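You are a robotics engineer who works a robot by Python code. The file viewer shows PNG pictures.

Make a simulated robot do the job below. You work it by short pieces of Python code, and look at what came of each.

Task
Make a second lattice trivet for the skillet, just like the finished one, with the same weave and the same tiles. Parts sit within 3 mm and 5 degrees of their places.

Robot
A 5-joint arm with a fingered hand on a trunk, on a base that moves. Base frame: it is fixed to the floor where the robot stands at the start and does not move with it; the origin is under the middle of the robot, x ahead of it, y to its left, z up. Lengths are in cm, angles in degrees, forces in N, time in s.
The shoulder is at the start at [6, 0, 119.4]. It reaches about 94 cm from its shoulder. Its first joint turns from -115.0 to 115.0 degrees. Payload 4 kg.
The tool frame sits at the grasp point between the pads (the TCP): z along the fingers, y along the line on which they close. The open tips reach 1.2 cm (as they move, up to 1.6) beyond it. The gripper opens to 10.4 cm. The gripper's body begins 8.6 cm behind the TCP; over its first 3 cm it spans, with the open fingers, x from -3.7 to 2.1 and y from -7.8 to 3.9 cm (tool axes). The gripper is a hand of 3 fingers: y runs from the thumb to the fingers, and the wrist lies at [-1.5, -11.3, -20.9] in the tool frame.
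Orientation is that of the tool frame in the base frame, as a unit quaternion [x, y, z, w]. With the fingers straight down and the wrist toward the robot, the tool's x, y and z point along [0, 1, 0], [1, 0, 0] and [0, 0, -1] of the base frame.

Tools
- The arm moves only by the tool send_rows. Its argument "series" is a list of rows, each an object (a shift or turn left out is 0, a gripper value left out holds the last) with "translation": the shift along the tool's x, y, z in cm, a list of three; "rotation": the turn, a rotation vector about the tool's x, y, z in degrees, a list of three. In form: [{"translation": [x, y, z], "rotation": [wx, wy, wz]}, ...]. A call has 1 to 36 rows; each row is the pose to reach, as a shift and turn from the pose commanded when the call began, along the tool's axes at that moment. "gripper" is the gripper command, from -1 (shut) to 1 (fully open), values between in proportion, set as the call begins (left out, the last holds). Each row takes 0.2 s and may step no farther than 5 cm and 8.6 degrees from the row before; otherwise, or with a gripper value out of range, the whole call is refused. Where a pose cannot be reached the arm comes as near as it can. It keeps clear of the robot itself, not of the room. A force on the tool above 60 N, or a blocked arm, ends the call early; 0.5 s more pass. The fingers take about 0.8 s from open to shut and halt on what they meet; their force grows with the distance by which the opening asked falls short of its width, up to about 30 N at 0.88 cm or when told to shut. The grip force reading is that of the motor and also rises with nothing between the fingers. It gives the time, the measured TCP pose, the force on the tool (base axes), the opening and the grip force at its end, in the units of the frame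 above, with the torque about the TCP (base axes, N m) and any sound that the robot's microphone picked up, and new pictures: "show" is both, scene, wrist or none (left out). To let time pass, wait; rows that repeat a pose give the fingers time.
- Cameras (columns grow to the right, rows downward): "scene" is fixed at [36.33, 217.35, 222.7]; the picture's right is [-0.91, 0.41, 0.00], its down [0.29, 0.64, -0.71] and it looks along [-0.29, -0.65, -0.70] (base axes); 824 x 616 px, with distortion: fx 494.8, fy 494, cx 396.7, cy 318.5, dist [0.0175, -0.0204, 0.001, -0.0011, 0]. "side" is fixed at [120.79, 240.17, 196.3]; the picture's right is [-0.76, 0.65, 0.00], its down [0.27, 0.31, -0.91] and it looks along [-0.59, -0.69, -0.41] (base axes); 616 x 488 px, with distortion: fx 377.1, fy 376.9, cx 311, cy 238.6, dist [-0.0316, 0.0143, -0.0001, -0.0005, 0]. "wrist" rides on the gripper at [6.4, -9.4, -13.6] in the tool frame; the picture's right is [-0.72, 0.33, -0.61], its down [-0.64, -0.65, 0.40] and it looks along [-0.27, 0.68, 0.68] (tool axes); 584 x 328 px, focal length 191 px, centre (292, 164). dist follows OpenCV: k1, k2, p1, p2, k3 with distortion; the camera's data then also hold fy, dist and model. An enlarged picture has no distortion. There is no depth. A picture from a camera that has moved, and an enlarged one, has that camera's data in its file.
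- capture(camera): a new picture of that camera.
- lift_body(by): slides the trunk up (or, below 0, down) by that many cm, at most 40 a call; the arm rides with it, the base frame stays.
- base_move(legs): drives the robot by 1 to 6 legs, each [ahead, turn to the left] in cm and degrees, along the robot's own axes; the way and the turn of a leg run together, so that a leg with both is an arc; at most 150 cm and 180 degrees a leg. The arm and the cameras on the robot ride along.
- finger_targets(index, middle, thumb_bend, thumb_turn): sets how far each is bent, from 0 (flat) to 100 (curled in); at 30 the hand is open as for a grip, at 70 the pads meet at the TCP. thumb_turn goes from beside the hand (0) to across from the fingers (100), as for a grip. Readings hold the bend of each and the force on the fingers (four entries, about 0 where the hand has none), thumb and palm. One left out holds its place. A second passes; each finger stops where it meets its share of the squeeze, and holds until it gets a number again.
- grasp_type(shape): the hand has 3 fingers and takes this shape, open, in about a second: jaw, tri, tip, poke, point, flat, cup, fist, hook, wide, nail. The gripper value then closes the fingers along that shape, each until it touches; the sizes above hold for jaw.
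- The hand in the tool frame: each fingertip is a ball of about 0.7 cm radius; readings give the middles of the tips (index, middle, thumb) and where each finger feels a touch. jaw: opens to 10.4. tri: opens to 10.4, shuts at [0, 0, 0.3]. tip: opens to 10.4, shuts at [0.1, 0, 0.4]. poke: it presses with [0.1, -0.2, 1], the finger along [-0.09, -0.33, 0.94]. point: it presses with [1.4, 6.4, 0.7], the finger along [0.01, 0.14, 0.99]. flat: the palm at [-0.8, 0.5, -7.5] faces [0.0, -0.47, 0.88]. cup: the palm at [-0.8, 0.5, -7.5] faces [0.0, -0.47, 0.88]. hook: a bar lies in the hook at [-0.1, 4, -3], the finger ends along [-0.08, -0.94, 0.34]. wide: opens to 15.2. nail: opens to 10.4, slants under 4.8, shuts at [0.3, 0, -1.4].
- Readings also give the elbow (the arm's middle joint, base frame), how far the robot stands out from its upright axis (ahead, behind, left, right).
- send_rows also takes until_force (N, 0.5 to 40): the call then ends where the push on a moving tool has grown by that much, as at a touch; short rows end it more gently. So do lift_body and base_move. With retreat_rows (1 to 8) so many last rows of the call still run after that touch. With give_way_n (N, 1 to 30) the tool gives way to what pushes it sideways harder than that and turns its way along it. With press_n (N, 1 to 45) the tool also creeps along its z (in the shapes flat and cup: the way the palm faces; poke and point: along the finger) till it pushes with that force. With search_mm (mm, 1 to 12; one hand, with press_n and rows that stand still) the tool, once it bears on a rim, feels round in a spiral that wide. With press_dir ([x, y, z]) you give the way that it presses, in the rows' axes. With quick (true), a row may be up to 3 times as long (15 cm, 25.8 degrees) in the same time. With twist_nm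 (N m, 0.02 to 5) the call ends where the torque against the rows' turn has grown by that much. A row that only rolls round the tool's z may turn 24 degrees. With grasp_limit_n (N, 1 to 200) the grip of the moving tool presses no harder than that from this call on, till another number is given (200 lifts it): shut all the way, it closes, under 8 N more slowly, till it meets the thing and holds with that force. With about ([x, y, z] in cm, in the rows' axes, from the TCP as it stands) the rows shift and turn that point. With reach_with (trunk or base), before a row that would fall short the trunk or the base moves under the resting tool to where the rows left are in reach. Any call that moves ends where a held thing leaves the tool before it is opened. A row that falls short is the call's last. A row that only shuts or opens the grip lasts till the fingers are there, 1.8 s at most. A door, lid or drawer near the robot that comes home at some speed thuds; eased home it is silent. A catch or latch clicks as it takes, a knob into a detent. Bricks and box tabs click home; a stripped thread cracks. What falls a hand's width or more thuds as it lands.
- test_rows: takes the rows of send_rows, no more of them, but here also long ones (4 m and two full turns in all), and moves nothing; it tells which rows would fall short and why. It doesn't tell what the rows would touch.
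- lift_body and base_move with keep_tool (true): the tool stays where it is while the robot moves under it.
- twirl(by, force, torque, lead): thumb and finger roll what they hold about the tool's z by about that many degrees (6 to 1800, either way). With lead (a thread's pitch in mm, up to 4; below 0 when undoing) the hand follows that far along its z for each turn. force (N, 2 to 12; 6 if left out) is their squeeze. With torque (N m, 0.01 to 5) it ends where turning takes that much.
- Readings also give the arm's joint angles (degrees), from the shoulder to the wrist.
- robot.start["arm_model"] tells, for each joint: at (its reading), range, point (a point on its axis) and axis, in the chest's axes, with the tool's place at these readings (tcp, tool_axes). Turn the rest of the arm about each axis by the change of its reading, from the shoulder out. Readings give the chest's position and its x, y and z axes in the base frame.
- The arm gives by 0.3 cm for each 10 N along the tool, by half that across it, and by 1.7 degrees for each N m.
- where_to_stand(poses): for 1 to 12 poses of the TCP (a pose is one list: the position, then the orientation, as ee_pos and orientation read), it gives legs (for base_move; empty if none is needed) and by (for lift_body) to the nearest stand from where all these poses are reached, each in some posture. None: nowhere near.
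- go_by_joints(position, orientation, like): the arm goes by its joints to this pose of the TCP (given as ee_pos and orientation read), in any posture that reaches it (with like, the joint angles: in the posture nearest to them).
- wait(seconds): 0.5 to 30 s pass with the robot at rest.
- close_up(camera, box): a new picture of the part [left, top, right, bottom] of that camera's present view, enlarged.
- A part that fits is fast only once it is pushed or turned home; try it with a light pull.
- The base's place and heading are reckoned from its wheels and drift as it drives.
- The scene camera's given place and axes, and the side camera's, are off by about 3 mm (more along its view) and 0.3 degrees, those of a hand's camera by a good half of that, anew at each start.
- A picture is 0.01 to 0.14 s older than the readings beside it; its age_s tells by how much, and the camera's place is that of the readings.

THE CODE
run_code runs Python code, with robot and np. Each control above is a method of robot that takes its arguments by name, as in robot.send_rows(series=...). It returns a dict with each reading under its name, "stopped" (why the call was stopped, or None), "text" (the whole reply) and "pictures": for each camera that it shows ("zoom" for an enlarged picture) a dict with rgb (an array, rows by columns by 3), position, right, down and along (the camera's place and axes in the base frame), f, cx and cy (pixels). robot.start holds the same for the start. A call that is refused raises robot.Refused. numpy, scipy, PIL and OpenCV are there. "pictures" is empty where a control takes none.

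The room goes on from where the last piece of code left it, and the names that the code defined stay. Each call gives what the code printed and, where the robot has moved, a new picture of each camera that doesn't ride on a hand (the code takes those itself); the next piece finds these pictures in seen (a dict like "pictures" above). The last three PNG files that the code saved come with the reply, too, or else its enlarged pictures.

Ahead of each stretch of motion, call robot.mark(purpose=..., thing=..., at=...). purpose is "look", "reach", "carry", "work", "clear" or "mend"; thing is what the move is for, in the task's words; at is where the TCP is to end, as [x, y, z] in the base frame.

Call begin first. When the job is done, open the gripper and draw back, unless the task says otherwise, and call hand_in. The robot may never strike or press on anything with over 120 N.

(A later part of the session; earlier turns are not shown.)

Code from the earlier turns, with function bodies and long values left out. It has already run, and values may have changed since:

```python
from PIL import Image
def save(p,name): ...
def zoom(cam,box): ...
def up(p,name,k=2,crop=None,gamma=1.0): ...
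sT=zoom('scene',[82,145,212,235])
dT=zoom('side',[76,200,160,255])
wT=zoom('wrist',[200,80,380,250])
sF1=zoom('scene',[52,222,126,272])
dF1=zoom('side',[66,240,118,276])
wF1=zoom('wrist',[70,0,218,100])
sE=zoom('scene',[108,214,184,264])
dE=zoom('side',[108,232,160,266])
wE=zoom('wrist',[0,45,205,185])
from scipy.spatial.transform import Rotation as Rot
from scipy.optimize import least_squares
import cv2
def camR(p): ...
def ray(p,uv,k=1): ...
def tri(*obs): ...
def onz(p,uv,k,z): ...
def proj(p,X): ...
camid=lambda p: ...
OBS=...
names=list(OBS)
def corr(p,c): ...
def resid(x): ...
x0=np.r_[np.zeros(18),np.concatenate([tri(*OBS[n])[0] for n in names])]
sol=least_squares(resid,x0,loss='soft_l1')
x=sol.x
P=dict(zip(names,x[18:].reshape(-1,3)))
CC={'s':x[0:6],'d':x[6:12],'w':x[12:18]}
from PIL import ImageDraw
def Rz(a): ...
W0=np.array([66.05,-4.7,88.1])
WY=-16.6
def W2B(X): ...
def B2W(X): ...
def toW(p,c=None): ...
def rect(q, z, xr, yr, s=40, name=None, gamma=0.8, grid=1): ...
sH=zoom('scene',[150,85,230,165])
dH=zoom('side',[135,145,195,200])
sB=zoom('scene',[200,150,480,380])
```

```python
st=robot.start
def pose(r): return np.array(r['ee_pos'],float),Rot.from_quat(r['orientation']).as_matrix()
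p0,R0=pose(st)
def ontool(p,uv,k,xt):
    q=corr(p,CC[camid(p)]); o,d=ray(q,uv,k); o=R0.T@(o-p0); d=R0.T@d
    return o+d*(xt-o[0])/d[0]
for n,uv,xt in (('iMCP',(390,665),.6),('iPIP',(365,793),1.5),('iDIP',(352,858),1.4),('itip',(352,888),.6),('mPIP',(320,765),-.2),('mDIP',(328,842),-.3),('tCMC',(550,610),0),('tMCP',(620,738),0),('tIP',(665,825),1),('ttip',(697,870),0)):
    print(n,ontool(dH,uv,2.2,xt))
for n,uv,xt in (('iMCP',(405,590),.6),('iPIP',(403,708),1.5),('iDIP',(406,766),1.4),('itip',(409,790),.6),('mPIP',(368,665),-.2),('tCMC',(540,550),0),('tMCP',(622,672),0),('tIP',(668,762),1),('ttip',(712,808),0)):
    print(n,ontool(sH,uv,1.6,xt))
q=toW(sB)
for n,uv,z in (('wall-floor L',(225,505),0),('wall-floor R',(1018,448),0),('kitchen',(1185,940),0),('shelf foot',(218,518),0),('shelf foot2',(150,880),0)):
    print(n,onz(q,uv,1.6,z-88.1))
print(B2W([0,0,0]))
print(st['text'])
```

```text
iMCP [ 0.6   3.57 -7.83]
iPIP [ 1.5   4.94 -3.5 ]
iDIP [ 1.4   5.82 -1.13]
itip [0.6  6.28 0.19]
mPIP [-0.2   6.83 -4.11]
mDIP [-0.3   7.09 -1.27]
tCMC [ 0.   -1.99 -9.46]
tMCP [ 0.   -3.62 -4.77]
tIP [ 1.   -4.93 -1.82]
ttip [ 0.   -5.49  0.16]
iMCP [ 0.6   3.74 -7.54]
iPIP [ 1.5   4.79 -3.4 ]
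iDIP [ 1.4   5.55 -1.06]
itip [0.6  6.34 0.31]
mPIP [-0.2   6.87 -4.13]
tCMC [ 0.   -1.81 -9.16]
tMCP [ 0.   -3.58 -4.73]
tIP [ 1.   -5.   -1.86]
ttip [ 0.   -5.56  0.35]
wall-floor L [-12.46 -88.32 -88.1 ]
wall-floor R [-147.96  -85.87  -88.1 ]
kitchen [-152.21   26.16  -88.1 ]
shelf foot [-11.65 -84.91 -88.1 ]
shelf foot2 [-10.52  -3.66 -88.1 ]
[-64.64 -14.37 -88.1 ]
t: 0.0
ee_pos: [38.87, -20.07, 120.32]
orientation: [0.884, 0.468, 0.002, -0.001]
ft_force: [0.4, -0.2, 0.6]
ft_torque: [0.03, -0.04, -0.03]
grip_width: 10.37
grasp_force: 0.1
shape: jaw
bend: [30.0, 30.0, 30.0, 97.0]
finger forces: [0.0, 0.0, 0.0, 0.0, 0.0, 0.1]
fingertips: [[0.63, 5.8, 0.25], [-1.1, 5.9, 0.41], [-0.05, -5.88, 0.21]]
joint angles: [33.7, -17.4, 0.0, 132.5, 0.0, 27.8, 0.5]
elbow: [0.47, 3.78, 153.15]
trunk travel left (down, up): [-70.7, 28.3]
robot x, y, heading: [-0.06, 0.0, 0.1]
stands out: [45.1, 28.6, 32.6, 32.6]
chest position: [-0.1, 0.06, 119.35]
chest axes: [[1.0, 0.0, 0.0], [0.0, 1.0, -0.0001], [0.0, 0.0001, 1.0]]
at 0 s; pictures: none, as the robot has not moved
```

```python
AX=np.array([0,0.6018,0.7987]); HX=np.array([0,0.7987,-0.6018])
FT=[]
def fshow(r):
    T=np.array(r['fingertips']); FT.append((r['bend'],T))
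    print('bend',r['bend'],'forces',r['finger forces'],'w',r['grip_width'],'gf',r['grasp_force'])
    for n,t in zip('imt',T): print(n,t,'x %.2f h %.2f depth %.2f'%(t[0],t@HX,t@AX))
def handpics():
    a=zoom('side',[138,165,178,197]); b=zoom('scene',[158,110,208,160]); c=zoom('wrist',[190,80,440,300])
    A=Image.fromarray((255*(a['rgb']/255.)**.7).astype(np.uint8)).resize((924,732),Image.LANCZOS)
    B=Image.fromarray((255*(b['rgb']/255.)**.7).astype(np.uint8))
    im=Image.new('RGB',(924+824,732)); im.paste(A,(0,0)); im.paste(B,(924,0)); im.save('h1.png'); up(c,'h2.png',2,gamma=.7)
    return a,b,c
robot.mark(purpose='look',thing='the pinch for the slats',at=list(p0))
r=robot.finger_targets(index=80,middle=80,thumb_bend=55,thumb_turn=97); fshow(r); print(r['text'])
hp1=handpics()
```

```text
bend [73.0, 76.0, 56.0, 98.0] forces [0.0, 0.0, 0.0, 0.0, 0.0, 0.0] w 1.36 gf 0.0
i [ 0.58 -0.05  0.06] x 0.58 h -0.08 depth 0.02
m [-0.97 -0.13 -1.11] x -0.97 h 0.56 depth -0.96
t [ 0.5  -2.85  0.22] x 0.50 h -2.41 depth -1.54
t: 1.3
ee_pos: [38.87, -20.07, 120.32]
orientation: [0.884, 0.468, 0.002, -0.001]
ft_force: [0.0, -0.4, 0.2]
mean force: [0.02, -0.04, -0.49]
ft_torque: [0.0, 0.01, 0.04]
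grip_width: 1.36
grasp_force: 0.0
shape: fingers
bend: [73.0, 76.0, 56.0, 98.0]
finger forces: [0.0, 0.0, 0.0, 0.0, 0.0, 0.0]
fingertips: [[0.58, -0.05, 0.06], [-0.97, -0.13, -1.11], [0.5, -2.85, 0.22]]
joint angles: [33.7, -17.4, 0.0, 132.5, 0.0, 27.8, 0.5]
elbow: [0.47, 3.78, 153.15]
trunk travel left (down, up): [-70.7, 28.3]
robot x, y, heading: [-0.06, 0.0, 0.1]
stands out: [43.1, 28.6, 32.6, 32.6]
chest position: [-0.1, 0.06, 119.35]
chest axes: [[1.0, 0.0, 0.0], [0.0, 1.0, -0.0001], [0.0, 0.0001, 1.0]]
at 1 s; pictures: scene, side, h1.png, h2.png
```

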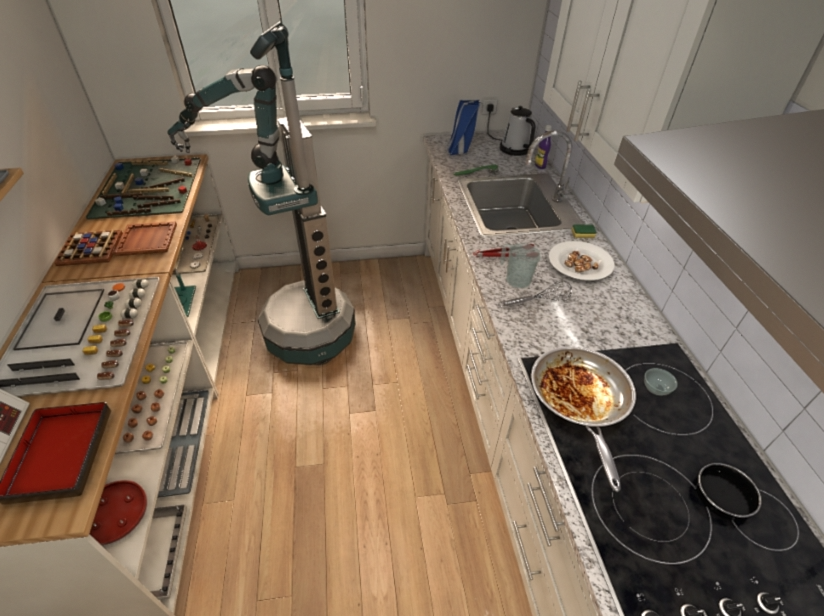

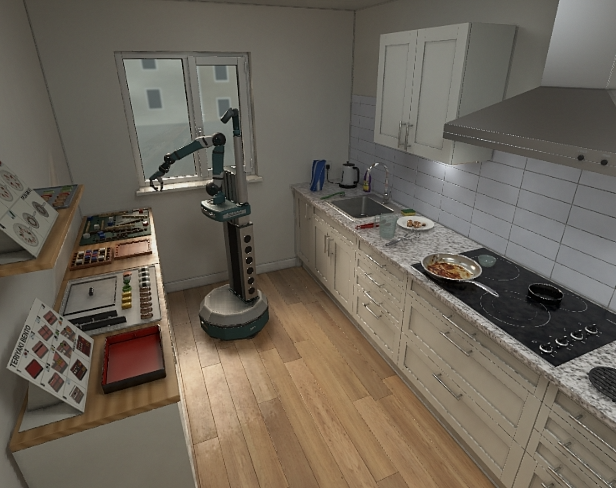

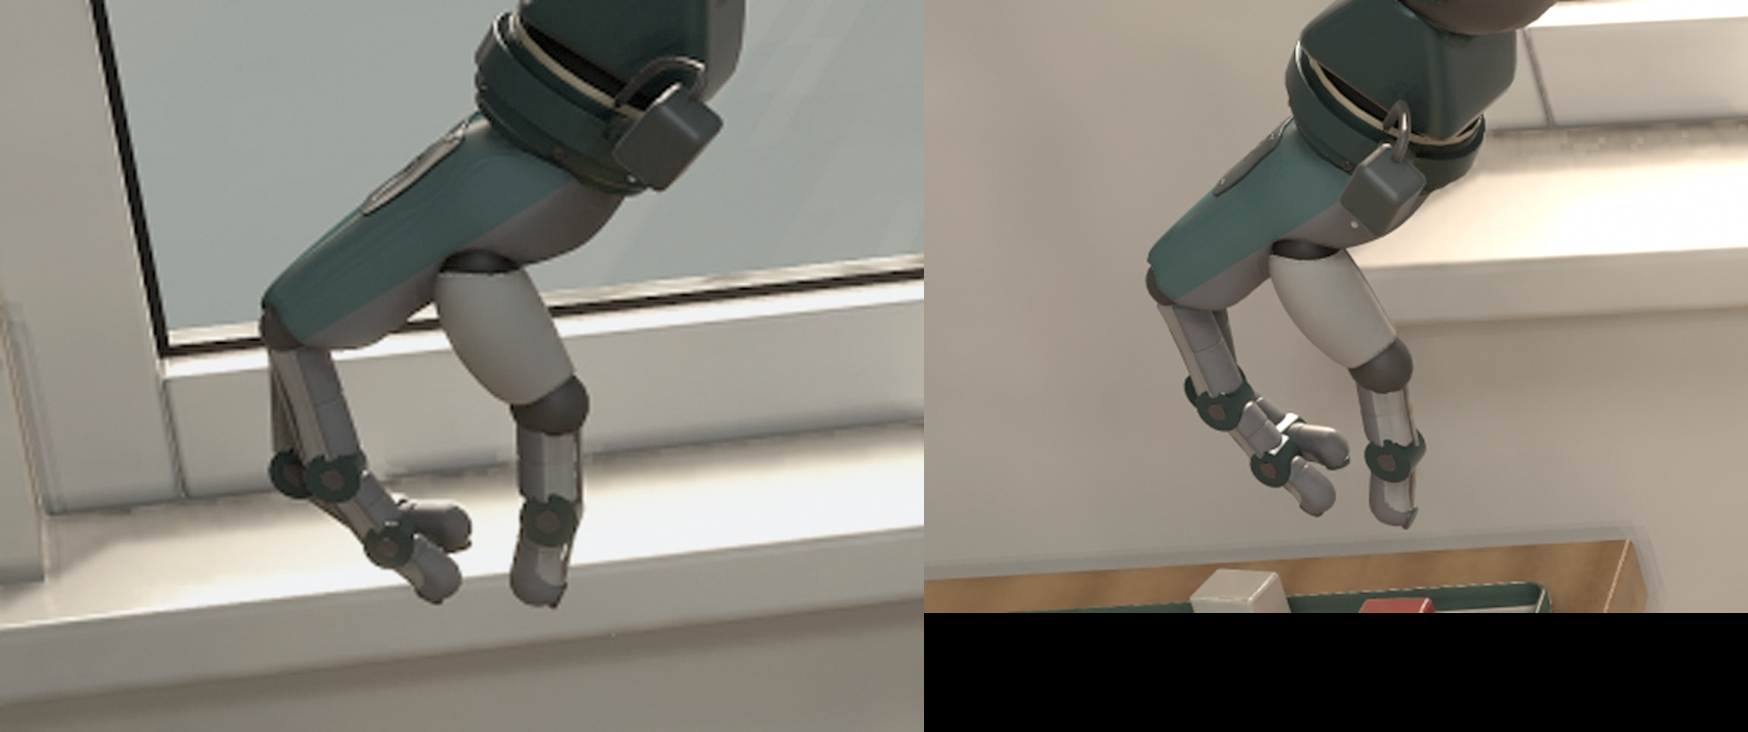

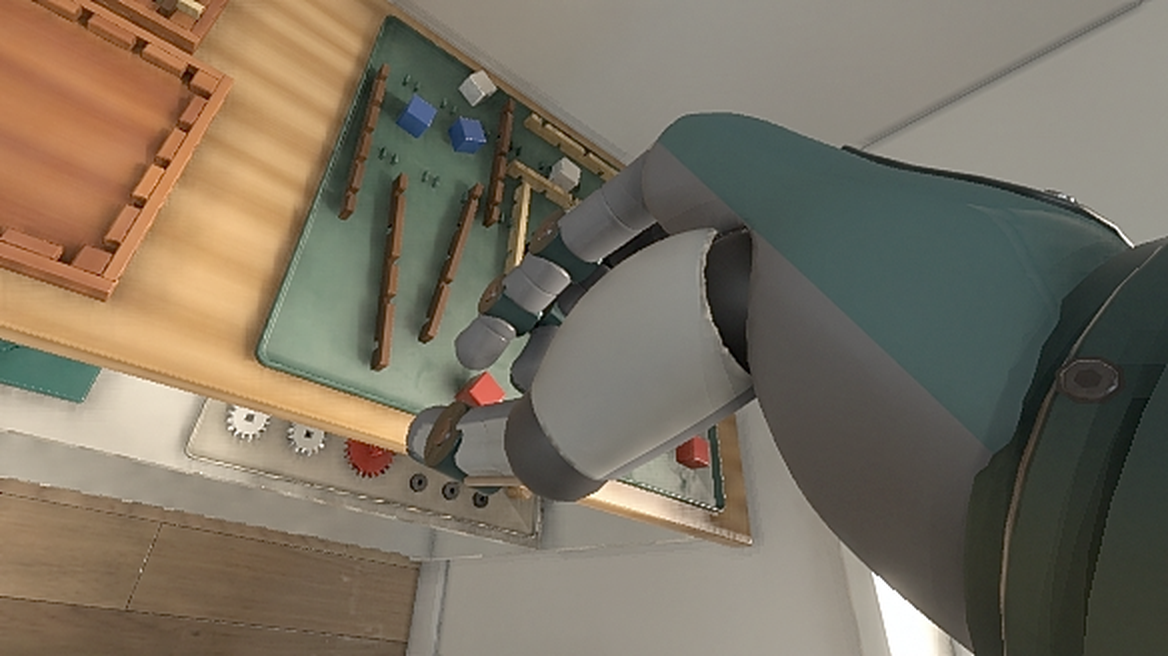

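```python
r=robot.capture(camera='wrist'); print(r['text']); print(r.keys())
a=hp1[0]
for n,uv,xt in (('iMCP',(288,320),.6),('iPIP',(333,480),1.5),('iDIP',(388,547),1.4),('itip',(436,575),.6),('mPIP',(290,474),-.2),('mtip',(447,524),-1),('tCMC',(478,262),0),('tMCP',(550,405),0),('tIP',(547,522),1.2),('ttip',(537,578),0.5)):
    print(n,ontool(a,uv,1.5,xt))
```

```text
taken
dict_keys(['stopped', 'text', 'taken', 'pictures'])
iMCP [ 0.6   3.45 -7.89]
iPIP [ 1.5   2.72 -3.17]
iDIP [ 1.4   1.51 -1.01]
itip [0.6  0.5  0.15]
mPIP [-0.2   4.47 -2.94]
mtip [-1.    0.4  -0.98]
tCMC [ 0.   -2.15 -9.32]
tMCP [ 0.   -3.52 -4.85]
tIP [ 1.2  -3.19 -1.55]
ttip [ 0.5  -2.41  0.38]
at 1 s; pictures: none, as the robot has not moved
```

```python
r=robot.finger_targets(middle=95,thumb_bend=70,thumb_turn=60); fshow(r)
hp2=handpics()
```

```text
bend [80.0, 92.0, 72.0, 80.0] forces [0.0, 0.1, 0.0, 0.0, 0.0, 0.0] w 1.95 gf 0.0
i [ 0.44 -1.18 -1.44] x 0.44 h -0.08 depth -1.86
m [-1.08 -1.55 -4.33] x -1.08 h 1.37 depth -4.39
t [ 3.74 -0.99 -0.09] x 3.74 h -0.74 depth -0.67
at 3 s; pictures: scene, side, h1.png, h2.png
```

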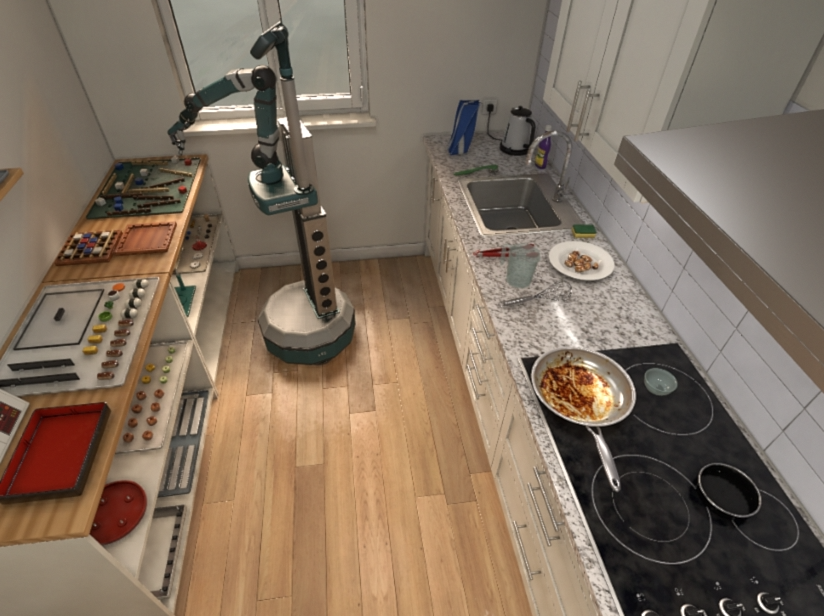

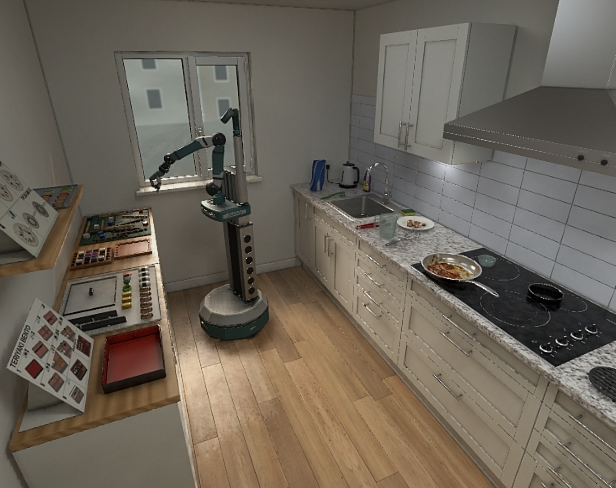

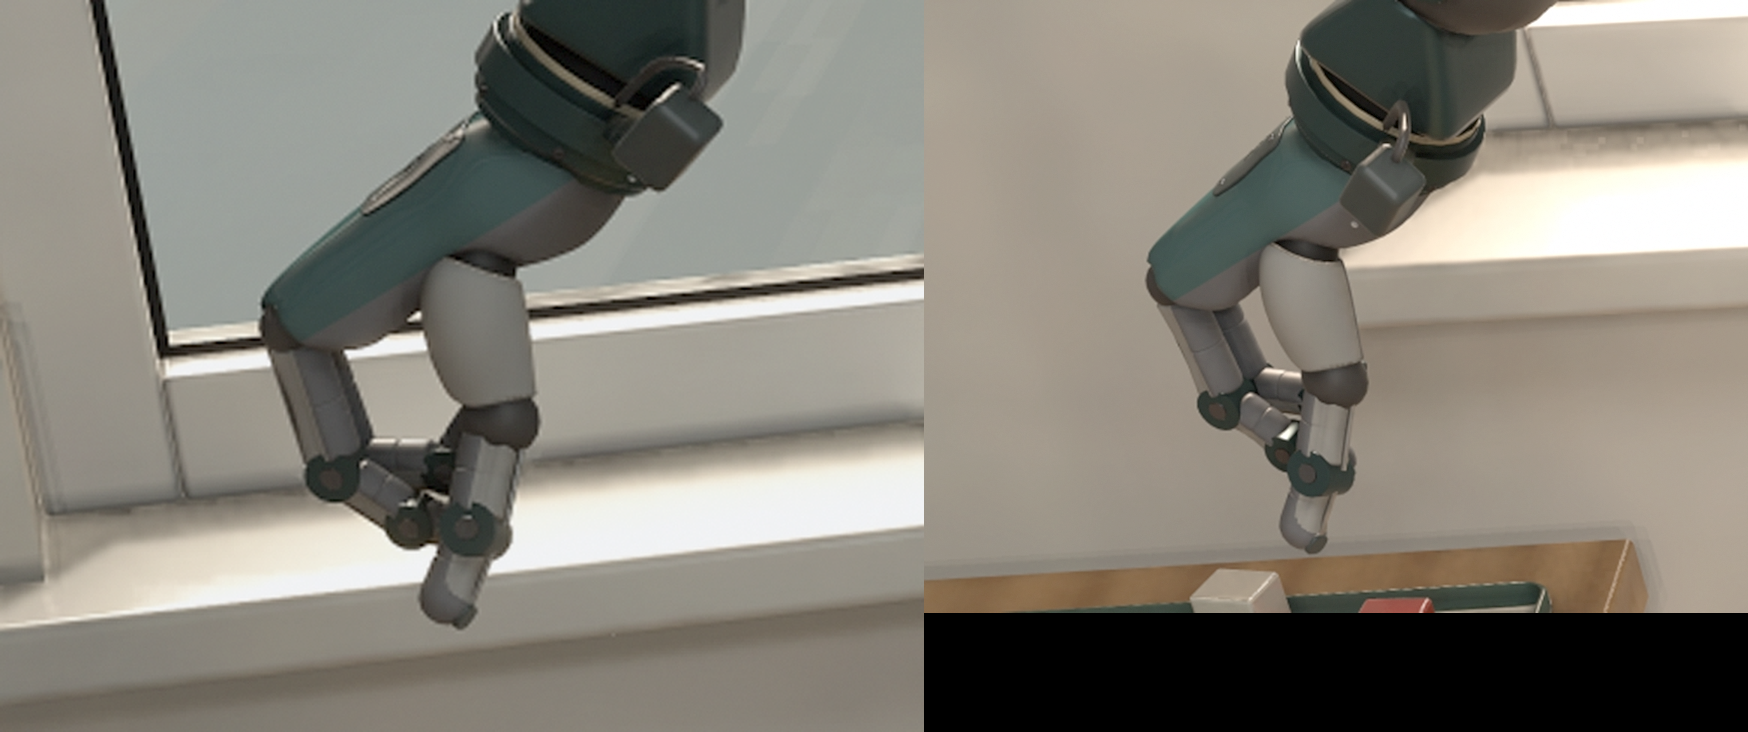

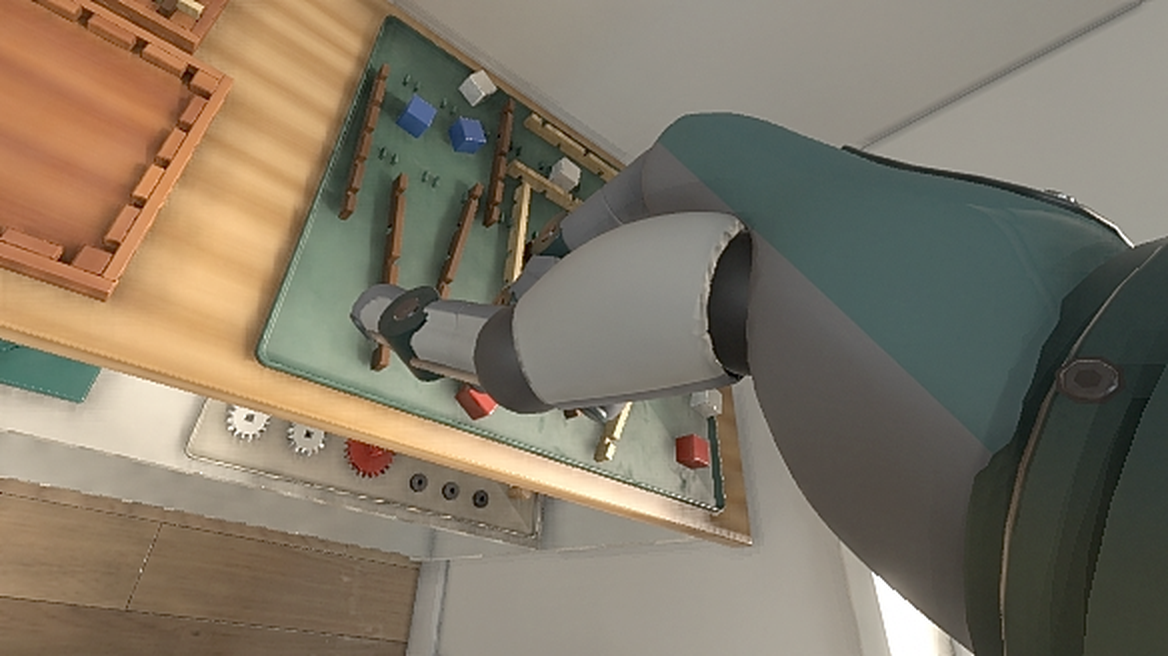

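```python
r=robot.finger_targets(index=75,middle=100,thumb_bend=79,thumb_turn=80); fshow(r); print(r['t'])
hp3=handpics()
```

```text
bend [75.0, 100.0, 84.0, 92.0] forces [0.0, 0.0, 0.0, 0.1, 0.1, 0.1] w 0.76 gf 0.0
i [ 0.47 -0.37 -0.49] x 0.47 h -0.00 depth -0.61
m [-1.01 -0.74 -5.71] x -1.01 h 2.85 depth -5.01
t [ 2.29  0.72 -0.47] x 2.29 h 0.86 depth 0.06
3.5
at 4 s; pictures: scene, side, h1.png, h2.png
```

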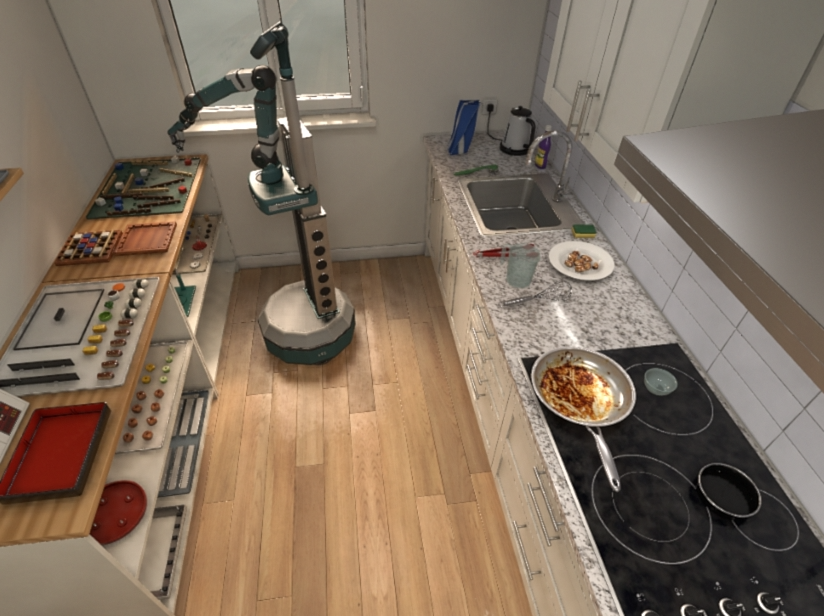

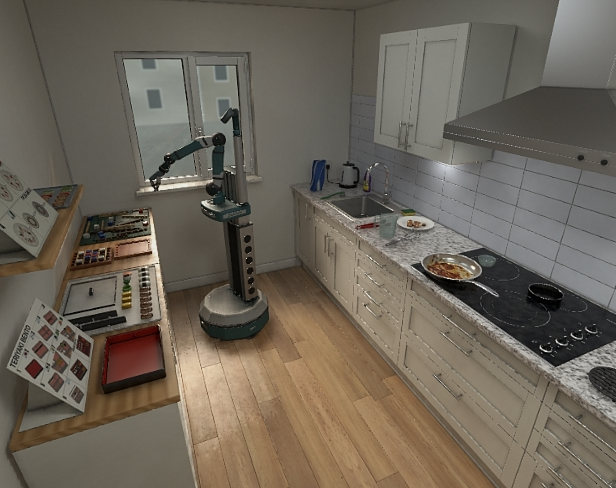

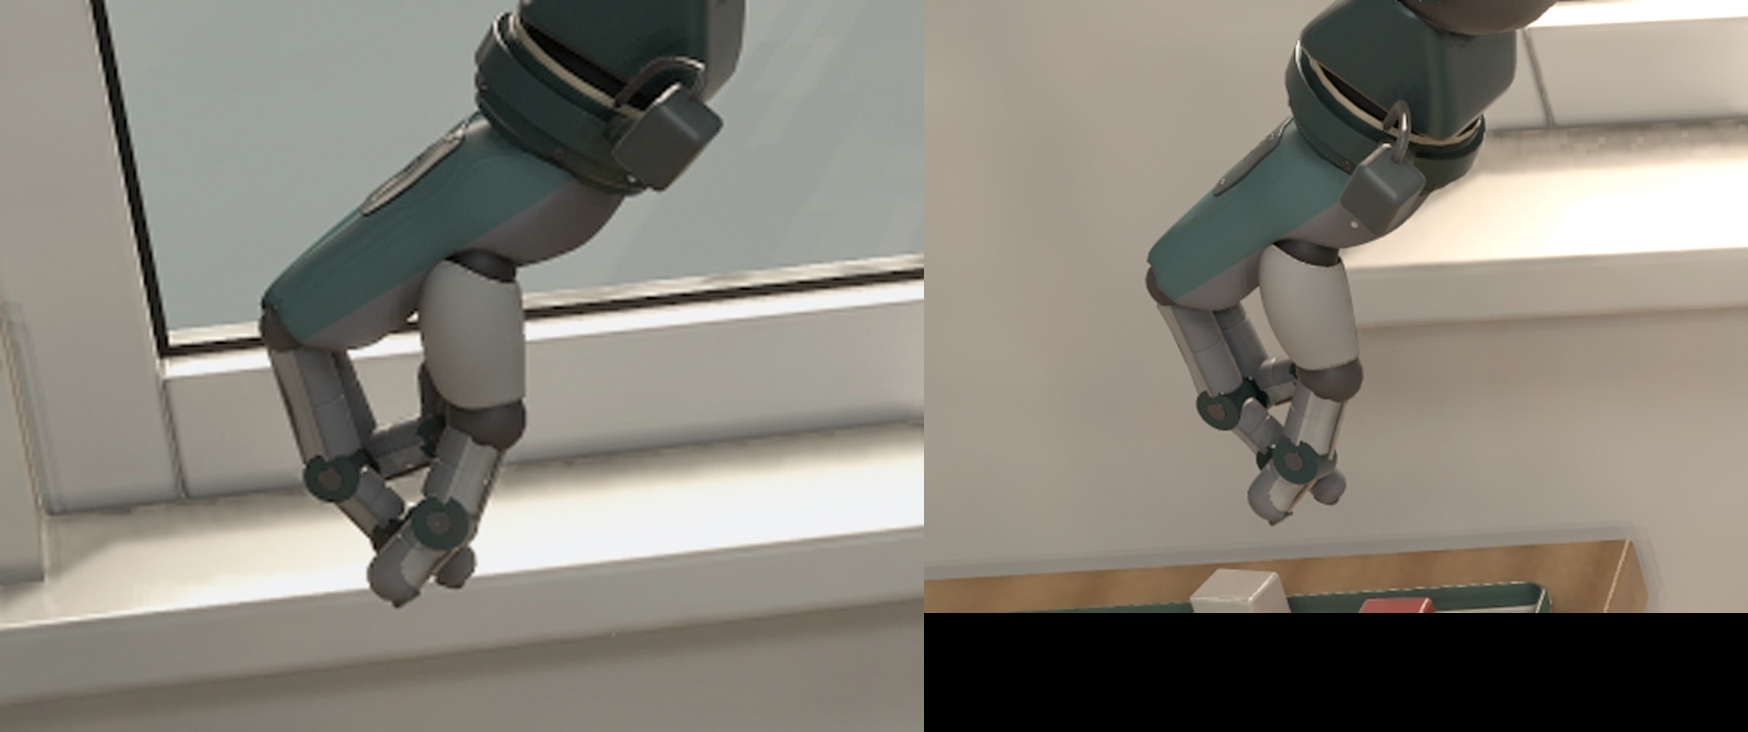

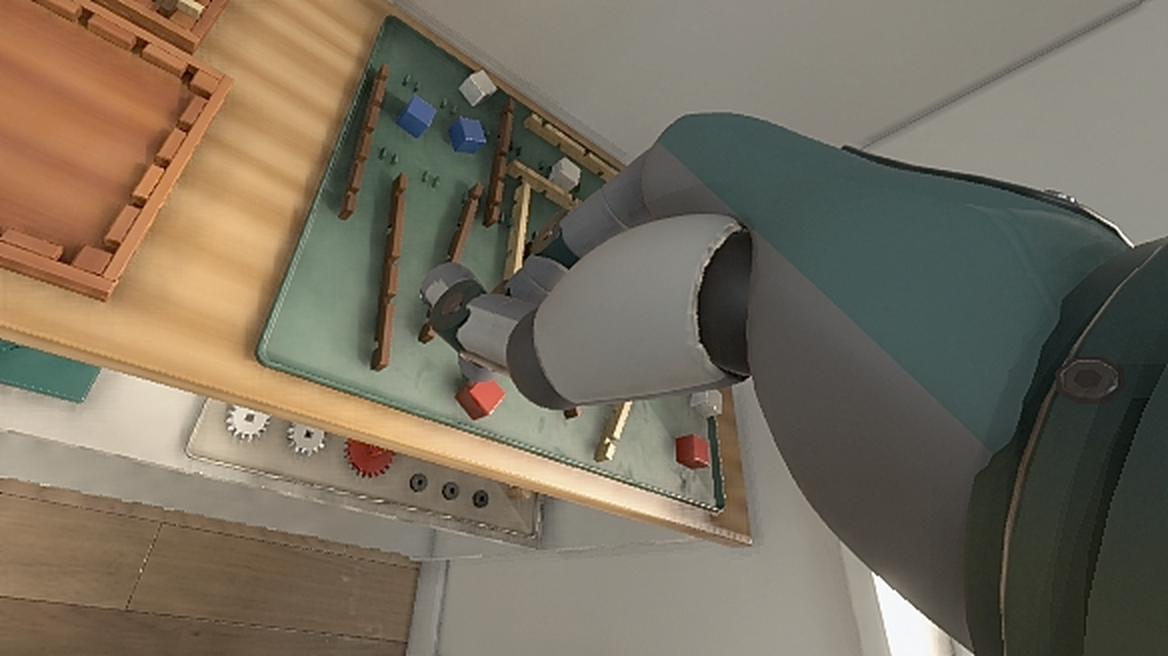

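```python
from scipy.ndimage import map_coordinates, gaussian_filter
DIM=dict(L=20.4,H=2.1,T=0.8,G=1.04,FO=11.2,FI=10.35,FZ=2.0,FF=0.9,TZ=1.9,TD=9.35,SW=1.04,C=3.0)
def box_edges(lo,hi,which='all'):
    E=[];x=[lo[0],hi[0]];y=[lo[1],hi[1]];z=[lo[2],hi[2]]
    for k in ([1] if which=='top' else [0,1]):
        for j in (0,1):
            E.append(([x[0],y[j],z[k]],[x[1],y[j],z[k]])); E.append(([x[j],y[0],z[k]],[x[j],y[1],z[k]]))
    if which!='top':
        for i in (0,1):
            for j in (0,1): E.append(([x[i],y[j],z[0]],[x[i],y[j],z[1]]))
    return E
def slat_geom(pat,D=None):
    D=D or DIM; L,H,T,G=D['L']/2,D['H'],D['T']/2,D['G']/2
    us=[-8,-4,0,4,8]; bot=[(-L,0)];top=[(-L,H)]
    for u,c in zip(us,pat):
        if c=='B': bot+=[(u-G,0),(u-G,H/2),(u+G,H/2),(u+G,0)]
        else: top+=[(u-G,H),(u-G,H/2),(u+G,H/2),(u+G,H)]
    pr=bot+[(L,0),(L,H)]+top[::-1]; E=[]
    for i,(a,b) in enumerate(zip(pr,pr[1:]+pr[:1])):
        for s in (-T,T): E.append(([a[0],s,a[1]],[b[0],s,b[1]]))
        E.append(([a[0],-T,a[1]],[a[0],T,a[1]]))
    B=[];u0=-L
    for u,c in zip(us,pat):
        B.append(([u0,-T,0],[u-G,T,H])); B.append(([u-G,-T,H/2 if c=='B' else 0],[u+G,T,H if c=='B' else H/2])); u0=u+G
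    B.append(([u0,-T,0],[L,T,H]))
    return np.array(E,float),np.array(B,float)
def tile_geom(D=None):
    D=D or DIM; c=D['C']/2; lo=[-c,-c,0];hi=[c,c,D.get('CH',D['C'])]
    E=np.array(box_edges(lo,hi),float); m=E.mean(1,keepdims=True); E=m+(E-m)*.8
    return E,np.array([(lo,hi)],float)
def frame_geom(D=None):
    D=D or DIM; FO,FI,FZ,FF,TZ,TD,S=D['FO'],D['FI'],D['FZ'],D['FF'],D['TZ'],D['TD'],D['SW']/2
    E=box_edges([-FO,-FO,0],[FO,FO,FZ])+box_edges([-FI,-FI,FF],[FI,FI,FZ],'top')
    B=[([-FO,-FO,0],[FO,FO,FF]),([-FO,-FO,0],[-FI,FO,FZ]),([FI,-FO,0],[FO,FO,FZ]),([-FO,-FO,0],[FO,-FI,FZ]),([-FO,FI,0],[FO,FO,FZ])]
    T=[]
    for a in (-8,-4,0,4):
        T+=[([a+S,TD,FF],[a+4-S,FI,TZ]),([a+S,-FI,FF],[a+4-S,-TD,TZ]),([TD,a+S,FF],[FI,a+4-S,TZ]),([-FI,a+S,FF],[-TD,a+4-S,TZ])]
    for sx in (-1,1):
        for sy in (-1,1):
            a=np.array([sx*(8+S),sy*(8+S),FF]);b=np.array([sx*FI,sy*FI,TZ]);T.append((np.minimum(a,b),np.maximum(a,b)))
    for lo,hi in T:
        for e in box_edges(lo,hi):
            m=np.mean(e,0)
            if max(abs(m[0]),abs(m[1]))<FI-.01: E.append(e)
    return np.array(E,float),np.array(B+T,float)
class Ob:
    def __init__(s,name,kind,t,yaw=0,pat=None,col=None):
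        s.name,s.kind,s.pat,s.col=name,kind,pat,col; s.t=np.array(t,float); s.R=Rz(yaw)
    def geom(s,D=None):
        return slat_geom(s.pat,D) if s.kind=='slat' else tile_geom(D) if s.kind=='tile' else frame_geom(D)
    def yaw(s): return np.degrees(np.arctan2(s.R[1,0],s.R[0,0]))
    def ypr(s): return Rot.from_matrix(s.R).as_euler('ZYX',degrees=True)
    def copy(s):
        o=Ob(s.name,s.kind,s.t,0,s.pat,s.col); o.R=s.R.copy(); return o
    def __repr__(s): return '%s t=%s ypr=%s'%(s.name,np.round(s.t,2),np.round(s.ypr(),2))
def sample_plan(E,step):
    idx=[];fr=[]
    for i,(a,b) in enumerate(E):
        l=np.linalg.norm(b-a); m=min(.15,l*.25); n=max(1,int((l-2*m)/step)+1)
        f=(m+(l-2*m)*(np.arange(n)+.5)/n)/l; idx+=[i]*n; fr+=list(f)
    return np.array(idx),np.array(fr)
def pts_of(E,idx,fr):
    a=E[idx,0];d=E[idx,1]-a; return a+d*fr[:,None],d/np.linalg.norm(d,axis=1,keepdims=True)
def visible(X,cam,obs,caps=None):
    o=np.array(cam['position']); vis=np.ones(len(X),bool)
    for ob in obs:
        B=ob.geom()[1]; ol=(o-ob.t)@ob.R; dl=(X-o)@ob.R; dl=np.where(np.abs(dl)<1e-9,1e-9,dl)
        t1=(B[None,:,0]+.004-ol)/dl[:,None]; t2=(B[None,:,1]-.004-ol)/dl[:,None]
        tn=np.minimum(t1,t2).max(2); tf=np.maximum(t1,t2).min(2)
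        vis&=~((tn<tf)&(tn<1)&(tf>0)).any(1)
    if caps is not None:
        d=X-o
        for a,b,rad in caps:
            for f in np.linspace(0,1,max(2,int(np.linalg.norm(b-a)/rad*2)+2)):
                c=a+(b-a)*f-o; t=np.clip((d@c)/(d*d).sum(1),0,1); vis&=np.linalg.norm(d*t[:,None]-c,axis=1)>rad
    c=(X-o)@camR(cam).T; uv=proj(cam,X); h,w=cam['rgb'].shape[:2]
    vis&=(c[:,2]>1)&(uv[:,0]>4)&(uv[:,0]<w-5)&(uv[:,1]>4)&(uv[:,1]<h-5)
    return vis
def prep(cam):
    if '_f' not in cam: cam['_f']=gaussian_filter((cam['rgb']/255.)**.6,(0.7,0.7,0))
    return cam['_f']
def search(cam,X,Tn,sig):
    uv=proj(cam,X); t=proj(cam,X+Tn*.02)-uv; t/=np.linalg.norm(t,axis=1,keepdims=True)+1e-12; n=np.c_[-t[:,1],t[:,0]]
    Rr=max(3,2.2*sig); ds=np.arange(-Rr,Rr+.01,.5); im=prep(cam); prof=0
    for a in (-1.5,0,1.5):
        Q=uv[:,None]+n[:,None]*ds[None,:,None]+t[:,None]*a
        prof=prof+np.stack([map_coordinates(im[...,c],[Q[...,1],Q[...,0]],order=1,mode='nearest') for c in range(3)],-1)/3
    g=np.zeros(prof.shape[:2]); g[:,1:-1]=np.linalg.norm(prof[:,2:]-prof[:,:-2],axis=2)
    pk=np.zeros_like(g,bool); pk[:,2:-2]=(g[:,2:-2]>=g[:,1:-3])&(g[:,2:-2]>=g[:,3:-1])
    sc=np.minimum(g,.08)*pk*np.exp(-ds**2/2/sig**2); j=sc.argmax(1); i=np.arange(len(j)); j=np.clip(j,2,len(ds)-3)
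    a,b,c=g[i,j-1],g[i,j],g[i,j+1]; off=np.clip((a-c)/(2*(a-2*b+c)-1e-9),-1,1)*.5
    d=ds[j]+off; w=np.clip((b-.008)/.04,0,1)*(sc.max(1)>0)
    return uv+n*d[:,None],n,w
def overlay(cam,obs,name=None,k=2,occ=None,caps=None,gamma=.7,col=(0,255,255),crop=None):
    im=Image.fromarray((255*(cam['rgb']/255.)**gamma).astype(np.uint8)); im=im.resize((int(im.width*k),int(im.height*k)),Image.LANCZOS); d=ImageDraw.Draw(im)
    for ob in obs:
        E=ob.geom()[0]; X,_=pts_of(E,*sample_plan(E,.12)); X=X@ob.R.T+ob.t
        v=visible(X,cam,occ if occ is not None else obs,caps)
        for u in (proj(cam,X[v])+.5)*k-.5: d.point([tuple(np.round(u))],fill=col)
    if crop: im=im.crop(crop)
    if name: im.save(name)
    return im
def moved(ob,dx):
    o=ob.copy(); c=np.array([0,0,1.]) ; dR=Rot.from_rotvec(np.radians(dx[3:6])).as_matrix()
    o.R=ob.R@dR; o.t=ob.t+ob.R@(np.array(dx[:3])+c-dR@c); return o
def fit(ob,cams,occ,free=(0,1,5),sigs=(8,5,3,2,1.5,1.2),caps=None,step=.25,prior=None,verbose=False):
    E=ob.geom()[0]; Xl,Tl=pts_of(E,*sample_plan(E,step)); free=list(free); o=ob.copy(); tot=np.zeros(6)
    for sig in sigs:
        dat=[]
        for ci,cam in enumerate(cams):
            X=Xl@o.R.T+o.t; cp=caps[ci] if isinstance(caps,dict) else caps
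            v=visible(X,cam,[o]+[q for q in occ if q.name!=ob.name],cp)
            if v.sum()<3: continue
            m,n,w=search(cam,X[v],Tl[v]@o.R.T,sig); dat.append((cam,Xl[v],m,n,w))
        def f(z):
            dx=np.zeros(6); dx[free]=z; q=moved(ob,dx)
            r=[((proj(cam,xl@q.R.T+q.t)-m)*n).sum(1)*np.sqrt(w) for cam,xl,m,n,w in dat]
            r.append(z/(np.array(prior)[free] if prior is not None else 50.))
            return np.concatenate(r)
        s=least_squares(f,tot[free],loss='cauchy',f_scale=max(.5,sig*.4),diff_step=None,x_scale=1.0); tot[free]=s.x; o=moved(ob,tot)
    w=np.concatenate([d[4] for d in dat]); r=s.fun[:len(w)]/np.sqrt(w+1e-9); good=(w>.3)
    try: sd=np.sqrt(np.diag(np.linalg.inv(s.jac.T@s.jac)))
    except Exception: sd=None
    o.info=dict(n=int(good.sum()),of=len(w),inl=float((np.abs(r[good])<1).mean()),med=float(np.median(np.abs(r[good]))),d=tot.copy(),sd=sd)
    return o
TZ0=.35
def seg(name,pat,a,b,col):
    a=np.array(a);b=np.array(b); c=(a+b)/2; d=b-a
    return Ob(name,'slat',[c[0],c[1],TZ0],np.degrees(np.arctan2(d[1],d[0])),pat,col)
q=toW(sT)
def tp(uv,z=TZ0+2.1): return onz(q,uv,2,z)[:2]
# local +u: index order L1..L5 for the dark ones, D1..D5 for the light ones
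OB={}
OB['D4']=seg('D4','TTTTT',tp((310,898)),tp((862,843)),'dark')
OB['D5']=seg('D5','BTTBT',tp((1238,732)),tp((697,802)),'dark')
OB['D1']=seg('D1','BTBBT',tp((1150,689)),tp((643,692)),'dark')
OB['D2']=seg('D2','TTTBT',tp((752,652)),tp((232,688)),'dark')
OB['D3']=seg('D3','BBBBT',tp((1284,458)),tp((787,582)),'dark')
OB['L5']=seg('L5','BBBBB',tp((579,620)),tp((1092,586)),'light')
OB['L4']=seg('L4','TTTBT',tp((626,248)),tp((1080,254)),'light')
OB['L3']=seg('L3','TBTBB',tp((1388,404)),tp((984,339)),'light')
OB['L1']=seg('L1','TBTBT',tp((414,400)),tp((266,645)),'light')
OB['L2']=seg('L2','BBTBB',tp((636,408)),tp((511,652)),'light')
for n,uv,yaw,col in (('w1',(224,735),35,'white'),('w2',(470,536),-8,'white'),('w3',(780,360),-5,'white'),('w4',(1175,202),-15,'white'),('b1',(452,806),-8,'blue'),('b2',(452,722),25,'blue'),('b3',(716,478),-15,'blue'),('b4',(461,286),-28,'blue'),('r1',(1268,586),-40,'red'),('r2',(1338,235),-3,'red')):
    OB[n]=Ob(n,'tile',list(tp(uv,TZ0+3))+[TZ0],yaw,None,col)
for o in OB.values(): print(o)
overlay(q,list(OB.values()),'z1.png')
```

```text
D4 t=[ 13.55 -23.61   0.35] ypr=[-176.75    0.      0.  ]
D5 t=[  0.4  -29.43   0.35] ypr=[6.94 0.   0.  ]
D1 t=[  4.58 -35.86   0.35] ypr=[-7.27  0.    0.  ]
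D2 t=[ 21.26 -39.79   0.35] ypr=[0.03 0.   0.  ]
D3 t=[  1.71 -49.34   0.35] ypr=[22.81  0.    0.  ]
L5 t=[  8.59 -43.38   0.35] ypr=[179.74   0.     0.  ]
L4 t=[ 14.94 -75.21   0.35] ypr=[170.4   0.    0. ]
L3 t=[ -1.93 -61.7    0.35] ypr=[-24.5   0.    0. ]
L1 t=[ 30.86 -53.42   0.35] ypr=[89.08  0.    0.  ]
L2 t=[ 20.93 -51.4    0.35] ypr=[90.17  0.    0.  ]
w1 t=[ 29.81 -34.41   0.35] ypr=[35.  0.  0.]
w2 t=[ 24.32 -49.46   0.35] ypr=[-8.  0.  0.]
w3 t=[ 15.06 -63.37   0.35] ypr=[-5.  0.  0.]
w4 t=[  0.86 -76.12   0.35] ypr=[-15.   0.   0.]
b1 t=[ 19.32 -27.64   0.35] ypr=[-8.  0.  0.]
b2 t=[ 21.04 -34.18   0.35] ypr=[25.  0.  0.]
b3 t=[ 15.32 -53.07   0.35] ypr=[-15.   0.   0.]
b4 t=[ 30.66 -72.34   0.35] ypr=[-28.   0.   0.]
r1 t=[ -9.42 -40.65   0.35] ypr=[-40.   0.   0.]
r2 t=[ -6.96 -71.84   0.35] ypr=[-3.  0.  0.]
at 4 s; pictures: z1.png
```

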